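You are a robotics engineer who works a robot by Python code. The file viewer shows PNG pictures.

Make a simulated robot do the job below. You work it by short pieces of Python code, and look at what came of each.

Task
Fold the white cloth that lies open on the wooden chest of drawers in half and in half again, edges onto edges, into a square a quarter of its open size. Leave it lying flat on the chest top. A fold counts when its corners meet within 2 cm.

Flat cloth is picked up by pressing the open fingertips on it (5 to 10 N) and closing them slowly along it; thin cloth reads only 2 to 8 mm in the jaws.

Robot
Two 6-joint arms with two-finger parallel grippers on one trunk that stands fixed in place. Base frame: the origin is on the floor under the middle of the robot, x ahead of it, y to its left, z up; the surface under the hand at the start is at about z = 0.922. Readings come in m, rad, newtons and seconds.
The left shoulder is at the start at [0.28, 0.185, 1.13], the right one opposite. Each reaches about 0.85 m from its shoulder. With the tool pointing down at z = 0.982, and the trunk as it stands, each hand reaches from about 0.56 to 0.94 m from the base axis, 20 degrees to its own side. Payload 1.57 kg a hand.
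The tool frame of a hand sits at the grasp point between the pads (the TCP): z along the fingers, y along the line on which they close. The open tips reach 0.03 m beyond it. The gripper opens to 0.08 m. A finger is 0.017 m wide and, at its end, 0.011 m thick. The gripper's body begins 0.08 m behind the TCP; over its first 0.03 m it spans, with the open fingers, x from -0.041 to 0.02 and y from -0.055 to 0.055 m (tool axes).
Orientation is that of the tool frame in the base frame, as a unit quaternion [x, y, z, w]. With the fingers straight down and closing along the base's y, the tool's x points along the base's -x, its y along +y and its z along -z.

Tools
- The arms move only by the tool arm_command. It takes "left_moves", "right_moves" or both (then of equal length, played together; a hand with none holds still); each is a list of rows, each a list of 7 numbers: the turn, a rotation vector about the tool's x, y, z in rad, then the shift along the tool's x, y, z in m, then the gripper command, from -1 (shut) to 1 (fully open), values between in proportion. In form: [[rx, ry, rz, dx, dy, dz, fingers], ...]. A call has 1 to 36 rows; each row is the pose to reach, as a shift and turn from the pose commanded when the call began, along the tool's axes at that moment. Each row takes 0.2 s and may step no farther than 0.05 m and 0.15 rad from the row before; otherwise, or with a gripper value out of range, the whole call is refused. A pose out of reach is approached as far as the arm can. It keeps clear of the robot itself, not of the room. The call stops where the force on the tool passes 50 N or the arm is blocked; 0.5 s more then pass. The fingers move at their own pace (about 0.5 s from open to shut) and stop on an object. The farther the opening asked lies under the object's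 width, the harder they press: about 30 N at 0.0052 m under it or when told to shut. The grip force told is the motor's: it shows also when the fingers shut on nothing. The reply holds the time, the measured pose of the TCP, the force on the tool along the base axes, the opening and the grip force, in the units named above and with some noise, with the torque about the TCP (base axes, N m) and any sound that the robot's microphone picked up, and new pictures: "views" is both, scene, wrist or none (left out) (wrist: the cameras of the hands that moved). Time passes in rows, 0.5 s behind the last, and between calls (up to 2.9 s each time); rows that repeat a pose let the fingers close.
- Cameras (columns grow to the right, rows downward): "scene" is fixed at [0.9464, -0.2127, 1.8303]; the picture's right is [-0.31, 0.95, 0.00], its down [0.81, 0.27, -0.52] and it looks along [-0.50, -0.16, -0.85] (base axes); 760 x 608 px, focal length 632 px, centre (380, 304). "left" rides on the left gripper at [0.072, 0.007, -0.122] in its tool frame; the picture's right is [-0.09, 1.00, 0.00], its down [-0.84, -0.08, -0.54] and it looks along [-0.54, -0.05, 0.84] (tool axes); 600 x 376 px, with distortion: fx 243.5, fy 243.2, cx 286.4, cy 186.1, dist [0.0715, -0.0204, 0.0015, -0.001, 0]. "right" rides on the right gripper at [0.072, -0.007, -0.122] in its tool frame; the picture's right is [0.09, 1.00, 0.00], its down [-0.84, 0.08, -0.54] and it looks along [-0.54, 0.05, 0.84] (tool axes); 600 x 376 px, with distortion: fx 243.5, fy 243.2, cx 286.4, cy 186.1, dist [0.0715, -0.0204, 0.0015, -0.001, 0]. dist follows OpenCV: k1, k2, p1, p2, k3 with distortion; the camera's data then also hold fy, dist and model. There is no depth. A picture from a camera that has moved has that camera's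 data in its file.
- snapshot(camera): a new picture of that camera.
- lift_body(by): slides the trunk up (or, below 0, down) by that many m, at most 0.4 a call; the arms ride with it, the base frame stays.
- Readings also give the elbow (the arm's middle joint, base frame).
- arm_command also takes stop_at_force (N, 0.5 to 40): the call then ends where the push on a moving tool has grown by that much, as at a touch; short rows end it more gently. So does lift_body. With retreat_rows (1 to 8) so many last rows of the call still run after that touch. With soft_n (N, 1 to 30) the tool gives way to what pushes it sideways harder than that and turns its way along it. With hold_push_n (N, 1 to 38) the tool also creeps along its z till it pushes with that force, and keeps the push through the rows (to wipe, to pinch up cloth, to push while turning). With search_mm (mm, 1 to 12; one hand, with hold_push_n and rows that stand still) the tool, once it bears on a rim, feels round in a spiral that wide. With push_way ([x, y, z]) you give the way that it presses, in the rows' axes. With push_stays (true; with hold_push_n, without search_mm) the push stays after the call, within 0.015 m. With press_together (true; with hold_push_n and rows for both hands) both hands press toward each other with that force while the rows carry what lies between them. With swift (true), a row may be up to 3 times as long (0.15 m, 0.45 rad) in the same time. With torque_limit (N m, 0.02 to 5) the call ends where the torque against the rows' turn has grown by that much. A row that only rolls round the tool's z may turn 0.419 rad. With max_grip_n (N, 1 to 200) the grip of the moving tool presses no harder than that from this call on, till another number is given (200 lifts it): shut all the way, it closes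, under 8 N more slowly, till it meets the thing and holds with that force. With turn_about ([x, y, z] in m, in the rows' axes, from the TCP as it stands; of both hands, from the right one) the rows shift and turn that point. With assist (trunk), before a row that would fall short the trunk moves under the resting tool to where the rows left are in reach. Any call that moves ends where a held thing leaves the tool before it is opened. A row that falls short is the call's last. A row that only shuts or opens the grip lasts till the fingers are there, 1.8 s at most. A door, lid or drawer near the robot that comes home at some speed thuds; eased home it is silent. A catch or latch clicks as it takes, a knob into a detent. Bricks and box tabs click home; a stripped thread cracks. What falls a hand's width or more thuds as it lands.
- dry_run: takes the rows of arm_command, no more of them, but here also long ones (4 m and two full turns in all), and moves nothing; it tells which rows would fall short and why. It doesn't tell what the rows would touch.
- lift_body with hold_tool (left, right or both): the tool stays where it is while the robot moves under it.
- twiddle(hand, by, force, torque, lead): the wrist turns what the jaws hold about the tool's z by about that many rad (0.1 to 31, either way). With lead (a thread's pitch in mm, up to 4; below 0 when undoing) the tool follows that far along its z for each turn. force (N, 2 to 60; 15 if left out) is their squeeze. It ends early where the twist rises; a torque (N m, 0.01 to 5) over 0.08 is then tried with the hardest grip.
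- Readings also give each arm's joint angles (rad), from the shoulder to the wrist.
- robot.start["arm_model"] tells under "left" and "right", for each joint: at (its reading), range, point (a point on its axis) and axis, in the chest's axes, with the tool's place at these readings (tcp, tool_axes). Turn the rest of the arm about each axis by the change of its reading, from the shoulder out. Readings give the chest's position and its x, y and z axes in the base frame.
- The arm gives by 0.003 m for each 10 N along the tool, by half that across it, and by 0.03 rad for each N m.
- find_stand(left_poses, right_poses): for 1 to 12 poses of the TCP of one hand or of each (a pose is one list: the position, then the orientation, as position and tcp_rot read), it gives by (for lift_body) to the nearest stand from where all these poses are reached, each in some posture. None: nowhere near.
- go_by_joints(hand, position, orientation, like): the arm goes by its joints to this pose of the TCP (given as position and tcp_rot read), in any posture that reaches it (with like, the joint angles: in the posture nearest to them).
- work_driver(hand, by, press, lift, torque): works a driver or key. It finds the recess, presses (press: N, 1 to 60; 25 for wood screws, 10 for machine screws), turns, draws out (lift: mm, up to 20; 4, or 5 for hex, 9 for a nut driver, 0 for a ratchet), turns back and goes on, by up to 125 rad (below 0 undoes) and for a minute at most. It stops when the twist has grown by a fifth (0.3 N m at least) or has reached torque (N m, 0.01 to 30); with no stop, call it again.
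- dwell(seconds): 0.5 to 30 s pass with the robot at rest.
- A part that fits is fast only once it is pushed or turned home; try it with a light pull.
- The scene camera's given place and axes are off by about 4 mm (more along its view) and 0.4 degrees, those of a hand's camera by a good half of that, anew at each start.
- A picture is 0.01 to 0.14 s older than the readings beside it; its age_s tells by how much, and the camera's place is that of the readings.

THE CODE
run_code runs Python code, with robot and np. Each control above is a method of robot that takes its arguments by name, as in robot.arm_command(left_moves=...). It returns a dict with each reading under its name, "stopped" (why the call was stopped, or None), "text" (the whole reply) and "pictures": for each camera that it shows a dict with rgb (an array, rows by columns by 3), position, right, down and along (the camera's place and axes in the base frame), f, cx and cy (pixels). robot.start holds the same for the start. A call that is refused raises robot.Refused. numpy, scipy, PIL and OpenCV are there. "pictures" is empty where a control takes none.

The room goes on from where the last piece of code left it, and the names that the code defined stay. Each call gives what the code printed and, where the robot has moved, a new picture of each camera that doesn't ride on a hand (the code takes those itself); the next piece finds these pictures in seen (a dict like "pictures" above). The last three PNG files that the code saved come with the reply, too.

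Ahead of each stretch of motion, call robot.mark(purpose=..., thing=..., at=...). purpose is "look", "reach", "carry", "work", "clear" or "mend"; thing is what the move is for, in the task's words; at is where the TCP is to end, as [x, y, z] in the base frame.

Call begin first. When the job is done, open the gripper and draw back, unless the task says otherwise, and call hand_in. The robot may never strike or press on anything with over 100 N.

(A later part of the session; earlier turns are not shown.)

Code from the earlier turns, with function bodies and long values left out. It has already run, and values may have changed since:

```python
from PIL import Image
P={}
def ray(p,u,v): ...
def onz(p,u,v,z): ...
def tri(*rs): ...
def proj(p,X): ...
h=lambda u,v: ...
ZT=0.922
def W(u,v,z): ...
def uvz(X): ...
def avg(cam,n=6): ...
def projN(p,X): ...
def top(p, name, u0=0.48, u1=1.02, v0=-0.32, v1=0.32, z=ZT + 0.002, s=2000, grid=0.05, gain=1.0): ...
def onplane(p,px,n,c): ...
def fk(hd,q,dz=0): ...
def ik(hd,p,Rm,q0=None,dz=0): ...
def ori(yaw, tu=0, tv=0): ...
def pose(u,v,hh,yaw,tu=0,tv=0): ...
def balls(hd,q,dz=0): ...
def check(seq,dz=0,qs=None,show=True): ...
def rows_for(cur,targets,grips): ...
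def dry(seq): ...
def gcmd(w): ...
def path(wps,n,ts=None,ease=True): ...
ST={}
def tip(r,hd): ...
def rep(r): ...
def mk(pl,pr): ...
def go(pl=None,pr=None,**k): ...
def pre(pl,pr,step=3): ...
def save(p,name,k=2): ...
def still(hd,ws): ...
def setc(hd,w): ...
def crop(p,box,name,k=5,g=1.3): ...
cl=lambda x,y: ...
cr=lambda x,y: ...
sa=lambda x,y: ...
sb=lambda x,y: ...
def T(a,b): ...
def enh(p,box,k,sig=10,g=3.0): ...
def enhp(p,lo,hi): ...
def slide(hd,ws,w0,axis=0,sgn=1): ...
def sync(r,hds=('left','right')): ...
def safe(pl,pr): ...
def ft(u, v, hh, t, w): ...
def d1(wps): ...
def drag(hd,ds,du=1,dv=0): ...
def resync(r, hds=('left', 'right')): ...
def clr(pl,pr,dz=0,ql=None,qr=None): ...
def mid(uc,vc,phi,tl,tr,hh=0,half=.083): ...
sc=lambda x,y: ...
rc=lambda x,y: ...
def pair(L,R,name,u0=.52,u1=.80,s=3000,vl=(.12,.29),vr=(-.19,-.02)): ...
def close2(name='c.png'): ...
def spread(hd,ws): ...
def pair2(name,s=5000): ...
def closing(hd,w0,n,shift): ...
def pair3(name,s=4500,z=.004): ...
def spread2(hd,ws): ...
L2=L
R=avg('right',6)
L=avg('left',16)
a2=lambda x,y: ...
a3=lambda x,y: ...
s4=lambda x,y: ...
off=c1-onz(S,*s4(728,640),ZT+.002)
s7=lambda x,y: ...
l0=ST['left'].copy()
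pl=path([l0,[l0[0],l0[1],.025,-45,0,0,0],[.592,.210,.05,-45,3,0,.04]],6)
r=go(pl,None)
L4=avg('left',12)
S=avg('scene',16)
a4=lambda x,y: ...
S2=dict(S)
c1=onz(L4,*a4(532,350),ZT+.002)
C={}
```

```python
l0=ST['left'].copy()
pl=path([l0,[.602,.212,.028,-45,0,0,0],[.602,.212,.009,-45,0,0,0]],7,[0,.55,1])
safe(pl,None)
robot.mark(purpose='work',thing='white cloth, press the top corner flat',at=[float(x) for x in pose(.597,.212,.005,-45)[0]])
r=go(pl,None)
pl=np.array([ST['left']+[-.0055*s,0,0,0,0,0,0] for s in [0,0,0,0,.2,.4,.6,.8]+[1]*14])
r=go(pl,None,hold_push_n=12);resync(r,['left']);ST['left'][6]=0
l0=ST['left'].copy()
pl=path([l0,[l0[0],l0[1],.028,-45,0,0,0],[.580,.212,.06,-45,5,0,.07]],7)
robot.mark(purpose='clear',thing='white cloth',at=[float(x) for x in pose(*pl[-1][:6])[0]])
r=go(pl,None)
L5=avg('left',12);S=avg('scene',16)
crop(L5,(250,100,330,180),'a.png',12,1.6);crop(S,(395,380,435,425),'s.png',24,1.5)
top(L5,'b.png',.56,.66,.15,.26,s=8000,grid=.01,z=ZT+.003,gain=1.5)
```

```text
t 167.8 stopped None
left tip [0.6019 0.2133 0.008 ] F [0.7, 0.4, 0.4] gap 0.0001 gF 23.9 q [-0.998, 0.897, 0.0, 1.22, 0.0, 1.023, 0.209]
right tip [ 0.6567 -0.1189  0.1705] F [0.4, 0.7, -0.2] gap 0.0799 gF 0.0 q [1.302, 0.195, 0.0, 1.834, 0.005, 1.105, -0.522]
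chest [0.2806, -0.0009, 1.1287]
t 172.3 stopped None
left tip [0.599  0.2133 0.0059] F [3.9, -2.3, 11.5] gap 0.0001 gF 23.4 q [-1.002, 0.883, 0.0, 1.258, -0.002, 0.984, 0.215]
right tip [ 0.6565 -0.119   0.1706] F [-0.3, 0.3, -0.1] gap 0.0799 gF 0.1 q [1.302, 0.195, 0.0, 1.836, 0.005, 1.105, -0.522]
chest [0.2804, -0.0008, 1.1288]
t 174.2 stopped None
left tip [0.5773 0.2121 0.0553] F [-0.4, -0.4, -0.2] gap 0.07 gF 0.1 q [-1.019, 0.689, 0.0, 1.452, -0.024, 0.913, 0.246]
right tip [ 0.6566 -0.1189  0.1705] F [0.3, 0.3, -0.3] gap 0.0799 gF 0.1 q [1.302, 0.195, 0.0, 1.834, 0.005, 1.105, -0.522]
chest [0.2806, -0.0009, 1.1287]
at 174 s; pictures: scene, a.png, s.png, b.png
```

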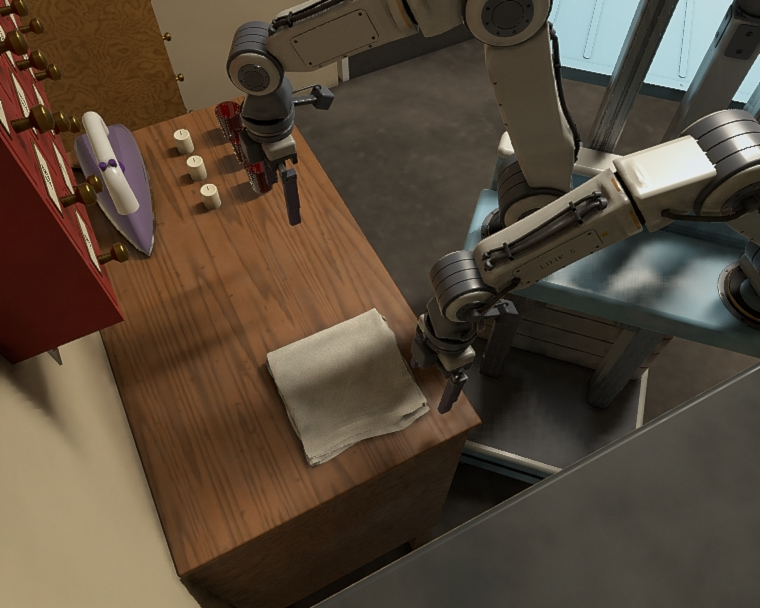

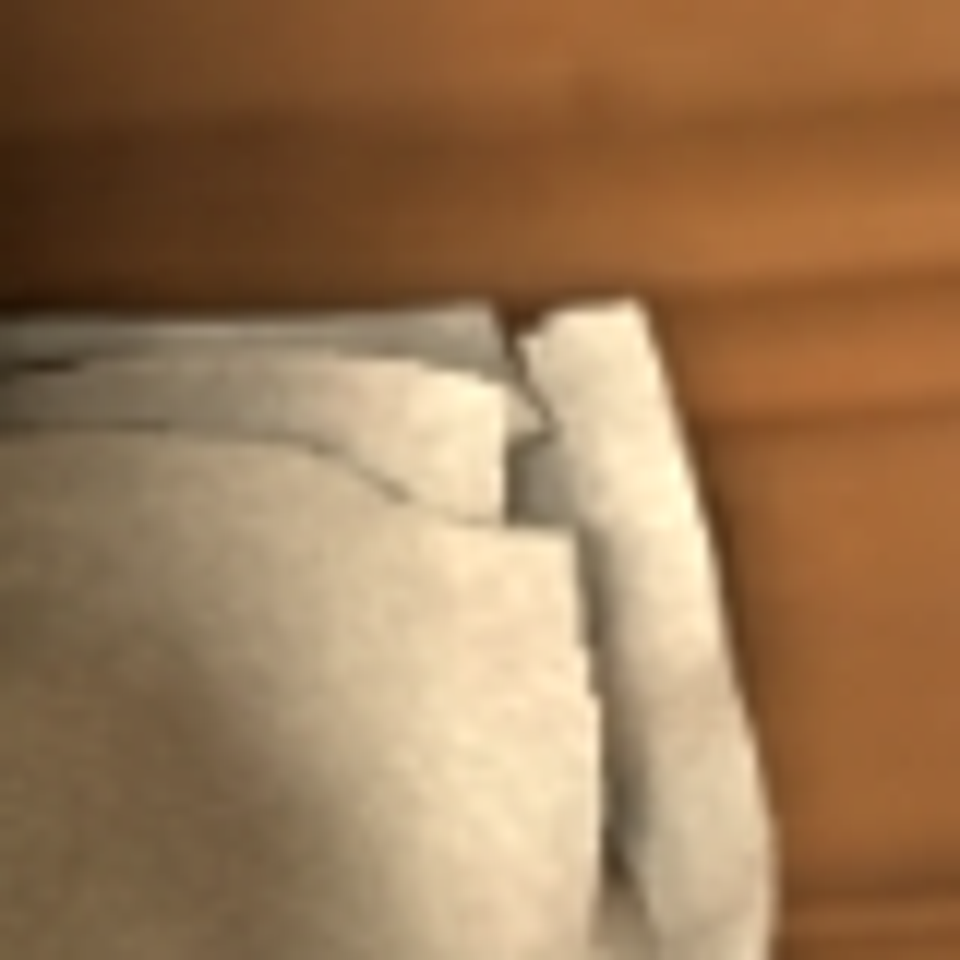

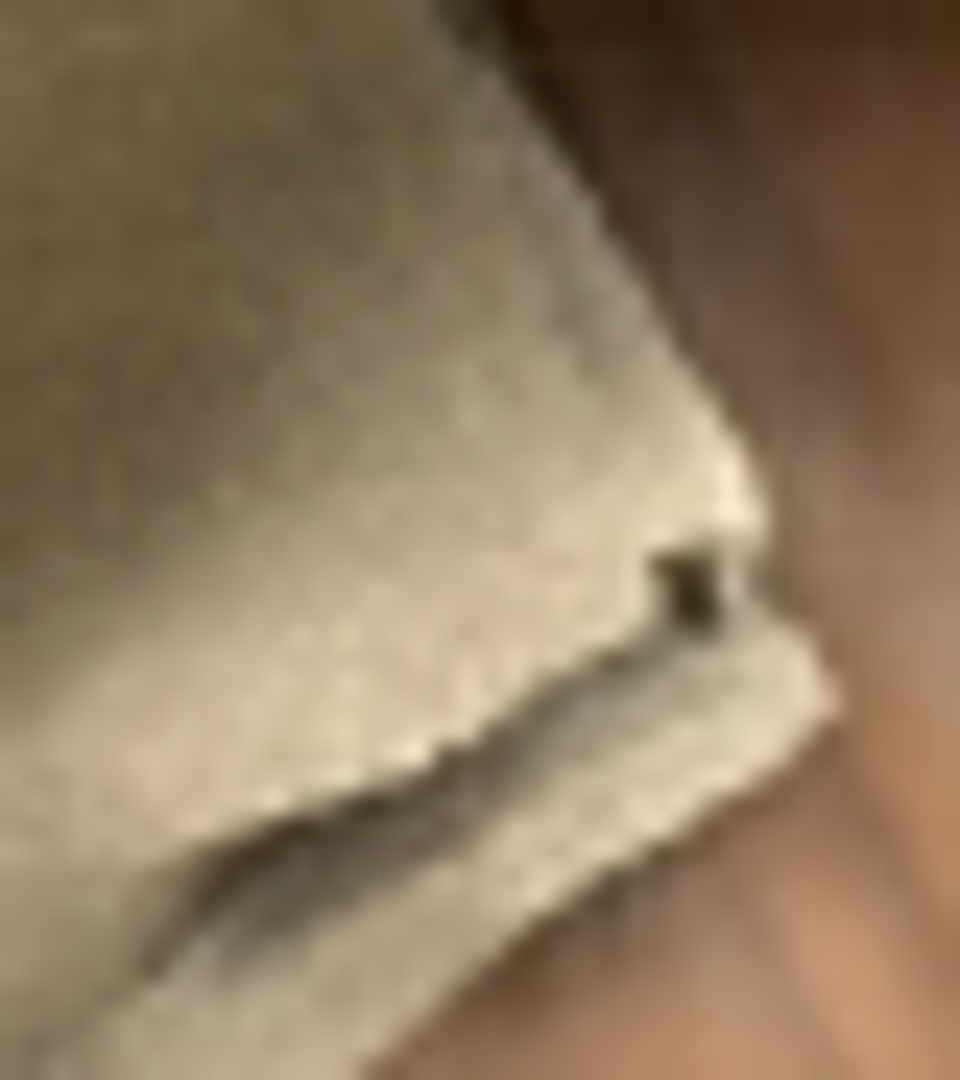

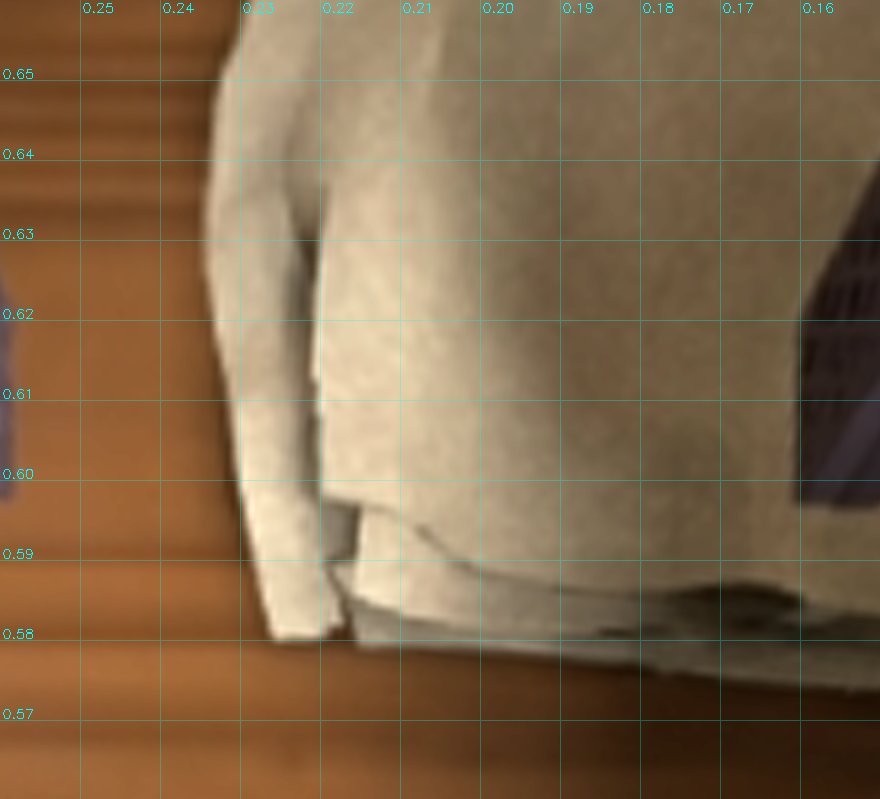

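```python
a5=lambda x,y:(250+x/12-.5,100+y/12-.5)
S2=dict(S); S2['position']=S['position']+off
C={'c1':onz(L5,*a5(490,302),ZT+.002),'c2':onz(L5,*a5(552,432),ZT+.004)}
for n,p,ps in [('c3',(638,298),(842,705)),('c4',(574,532),(668,612))]:
    x,e=tri(ray(L5,*a5(*p)),ray(S2,*s4(*ps))); C[n]=x; print(n,np.round(e,4))
for n in C: print(n,uvz(C[n])-[0,0,ZT])
import itertools
for a,b in itertools.combinations(C,2): print(a,b,round(np.linalg.norm(C[a]-C[b])*1000,1),round(np.linalg.norm((C[a]-C[b])[:2])*1000,1))
crop(S,(260,295,450,480),'s.png',7,1.25)
```

```text
c3 [0.0009 0.0009]
c4 [0.0008 0.0008]
c1 [0.5795 0.2153 0.002 ]
c2 [0.5891 0.219  0.004 ]
c3 [0.5803 0.2251 0.003 ]
c4 [0.5908 0.2193 0.0172]
c1 c2 10.5 10.3
c1 c3 9.9 9.8
c1 c4 19.3 11.9
c2 c3 10.8 10.7
c2 c4 13.3 1.7
c3 c4 18.5 12.0
at 174 s; pictures: s.png
```

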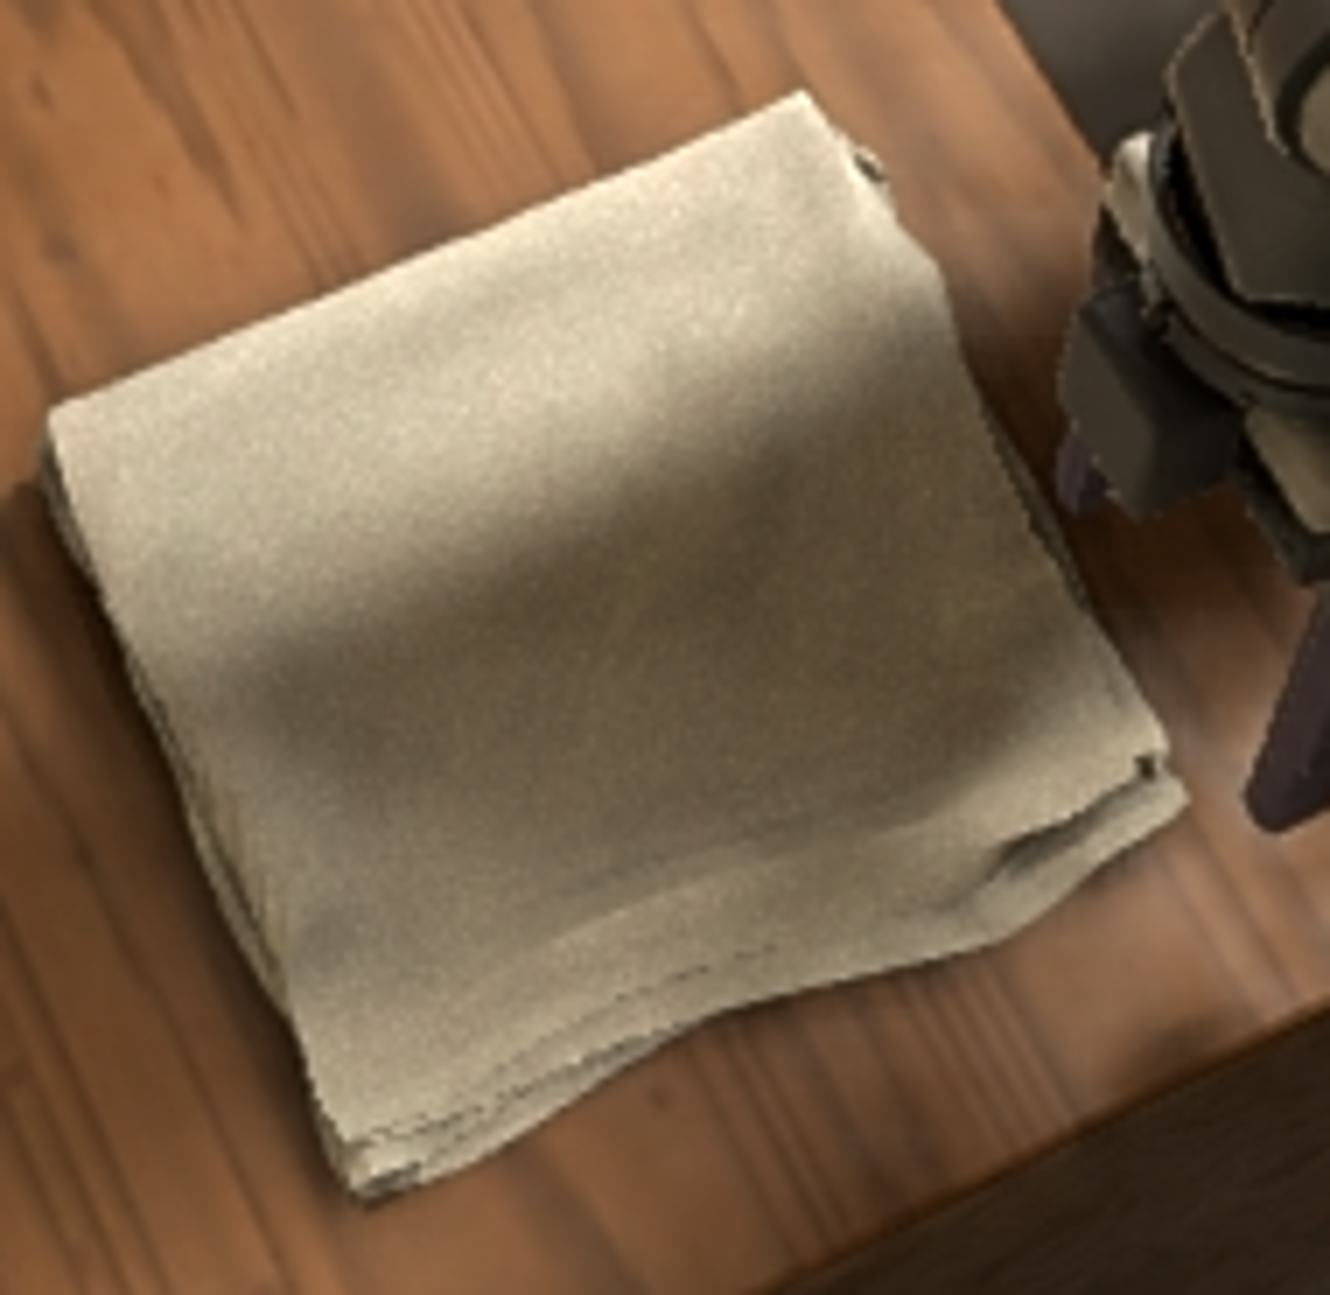

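```python
l0=ST['left'].copy()
pl=path([l0,[.545,.235,.17,-45,8,0,.08]],8)
safe(pl,None)
robot.mark(purpose='clear',thing='white cloth',at=[float(x) for x in pose(*pl[-1][:6])[0]])
r=go(pl,None)
L6=avg('left',10);S=avg('scene',10)
Image.fromarray(np.hstack([crop(P['scene'],(60,80,320,280),None,3,1.1),crop(S,(60,80,320,280),None,3,1.1)])).save('a.png')
top(S,'t.png',.50,.84,-.04,.30,s=3200,grid=.02,z=ZT+.008,gain=1.1);save(L6,'l.png')
```

```text
t 176.2 stopped None
left tip [0.5441 0.2333 0.1672] F [0.8, -0.4, 0.3] gap 0.0782 gF 0.0 q [-0.995, 0.424, 0.0, 1.517, -0.028, 1.068, 0.22]
right tip [ 0.6567 -0.1189  0.1705] F [0.3, -0.2, 1.1] gap 0.0799 gF 0.0 q [1.302, 0.195, 0.0, 1.834, 0.005, 1.105, -0.522]
chest [0.2806, -0.0009, 1.1287]
at 176 s; pictures: scene, a.png, t.png, l.png
```

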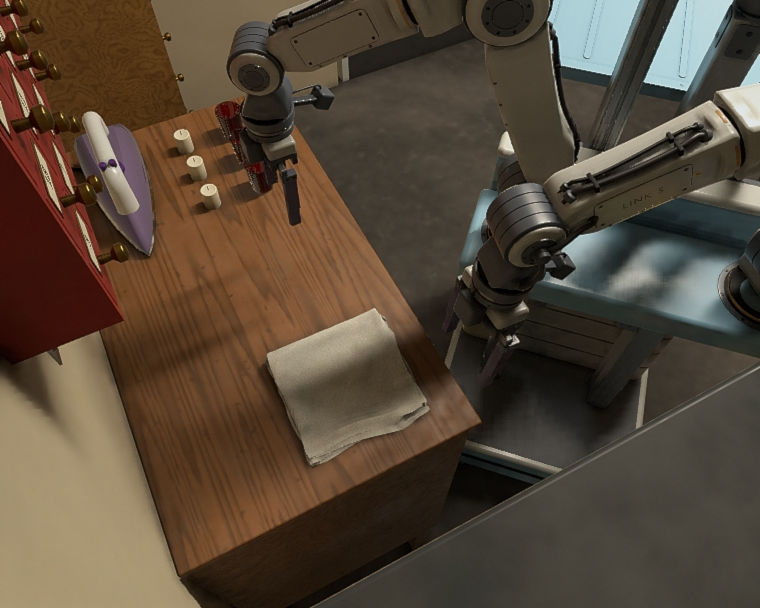

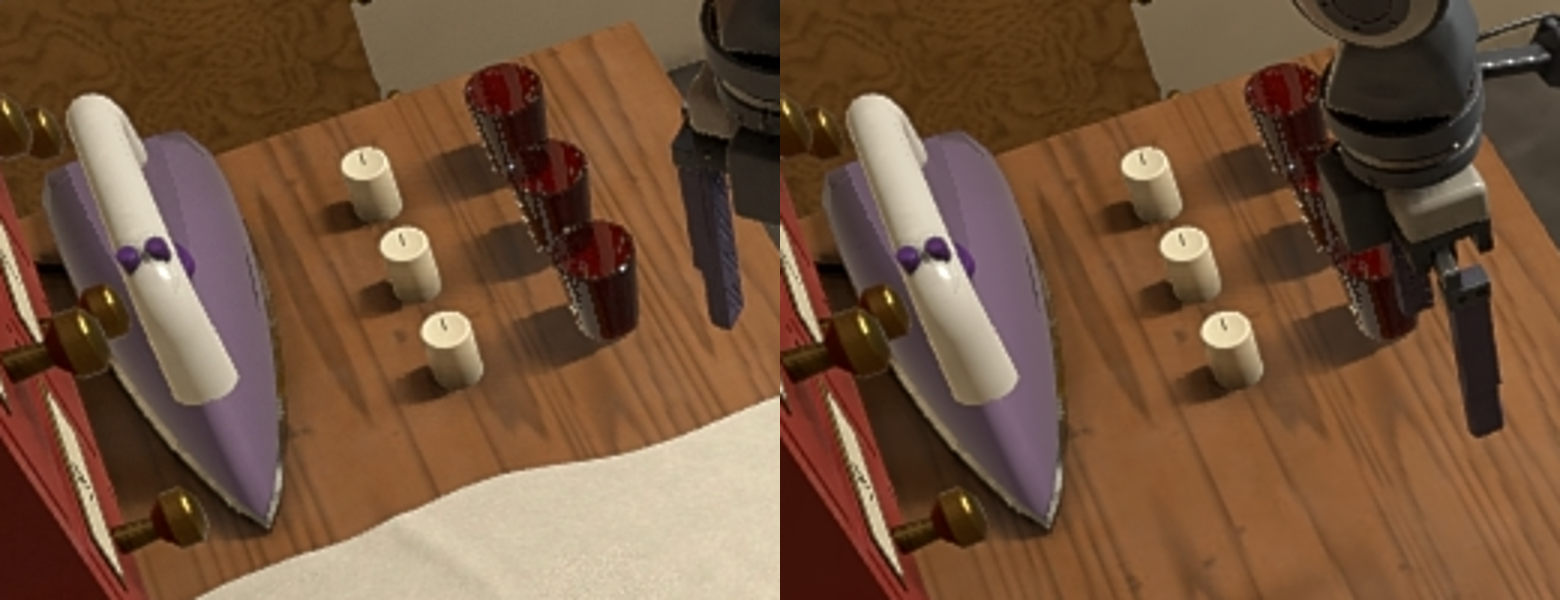

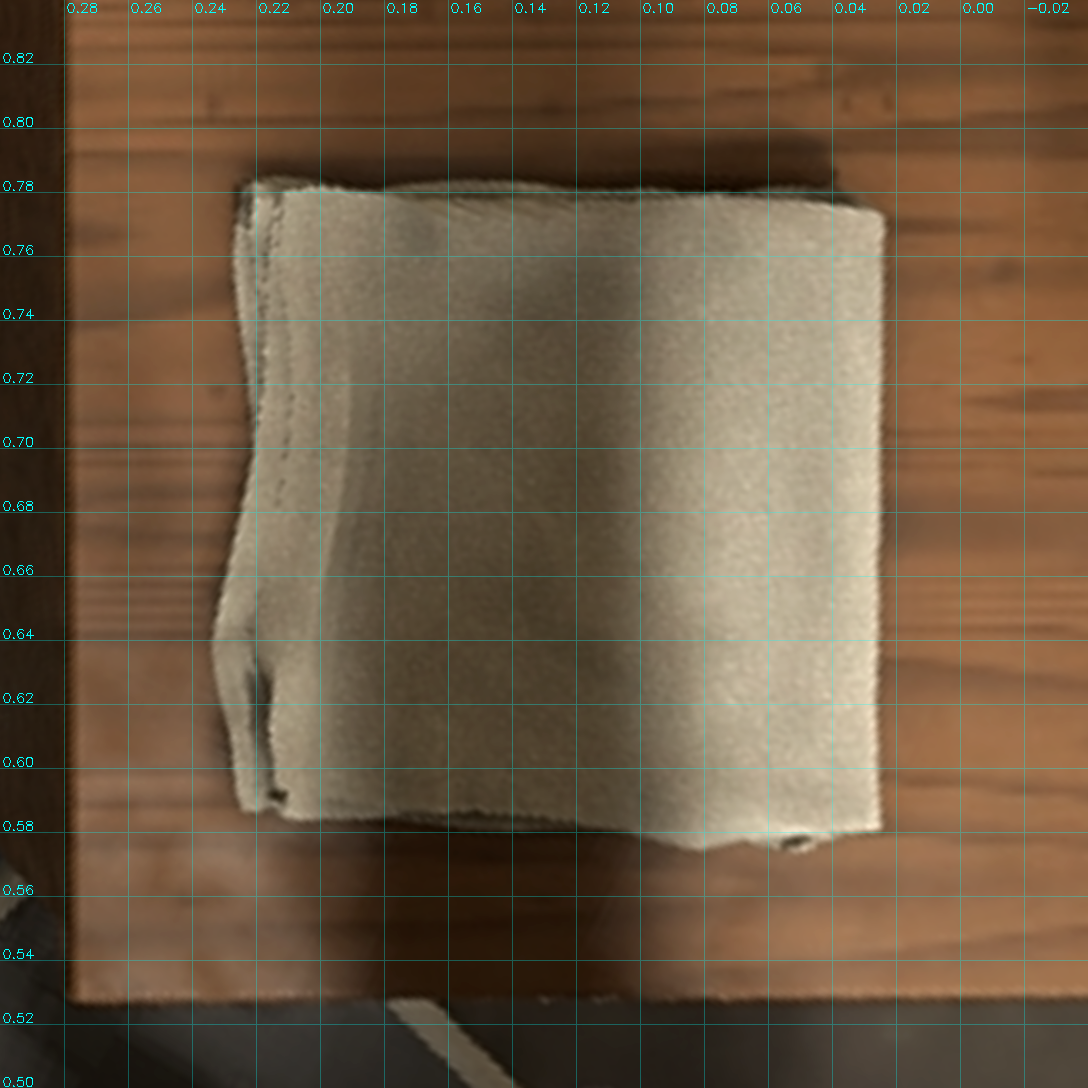

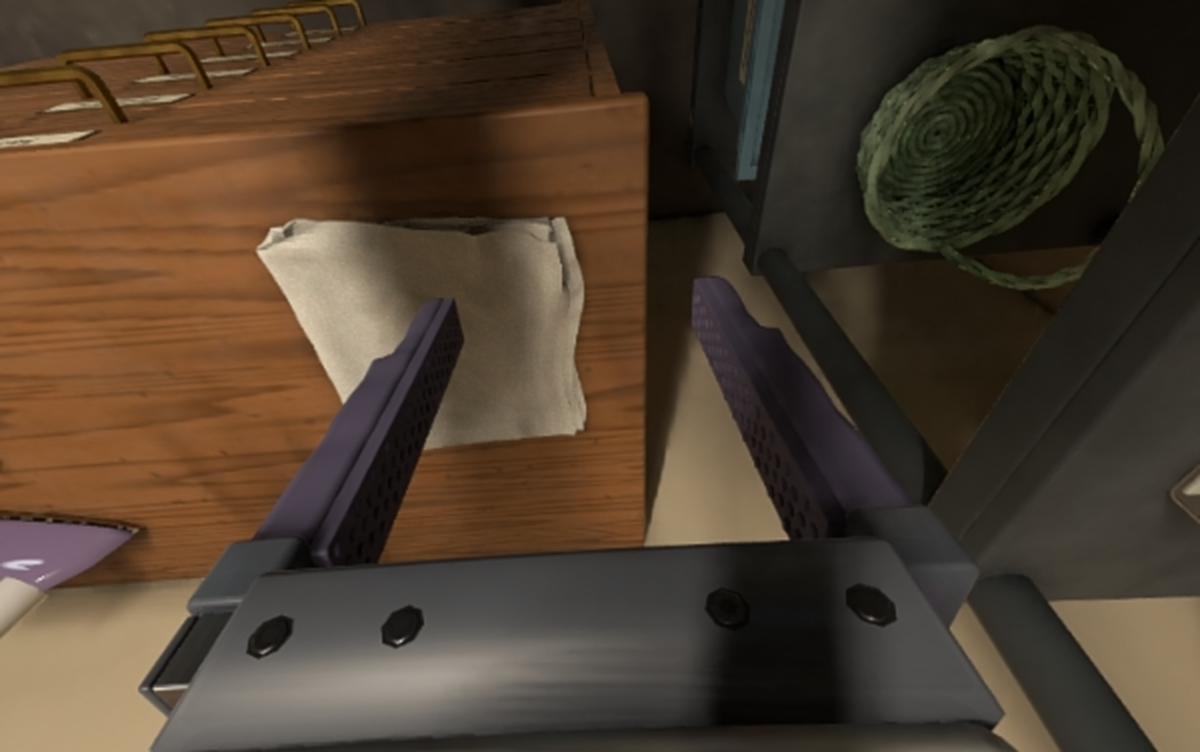

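Request:
hand_in()

```text
Handed in.
```

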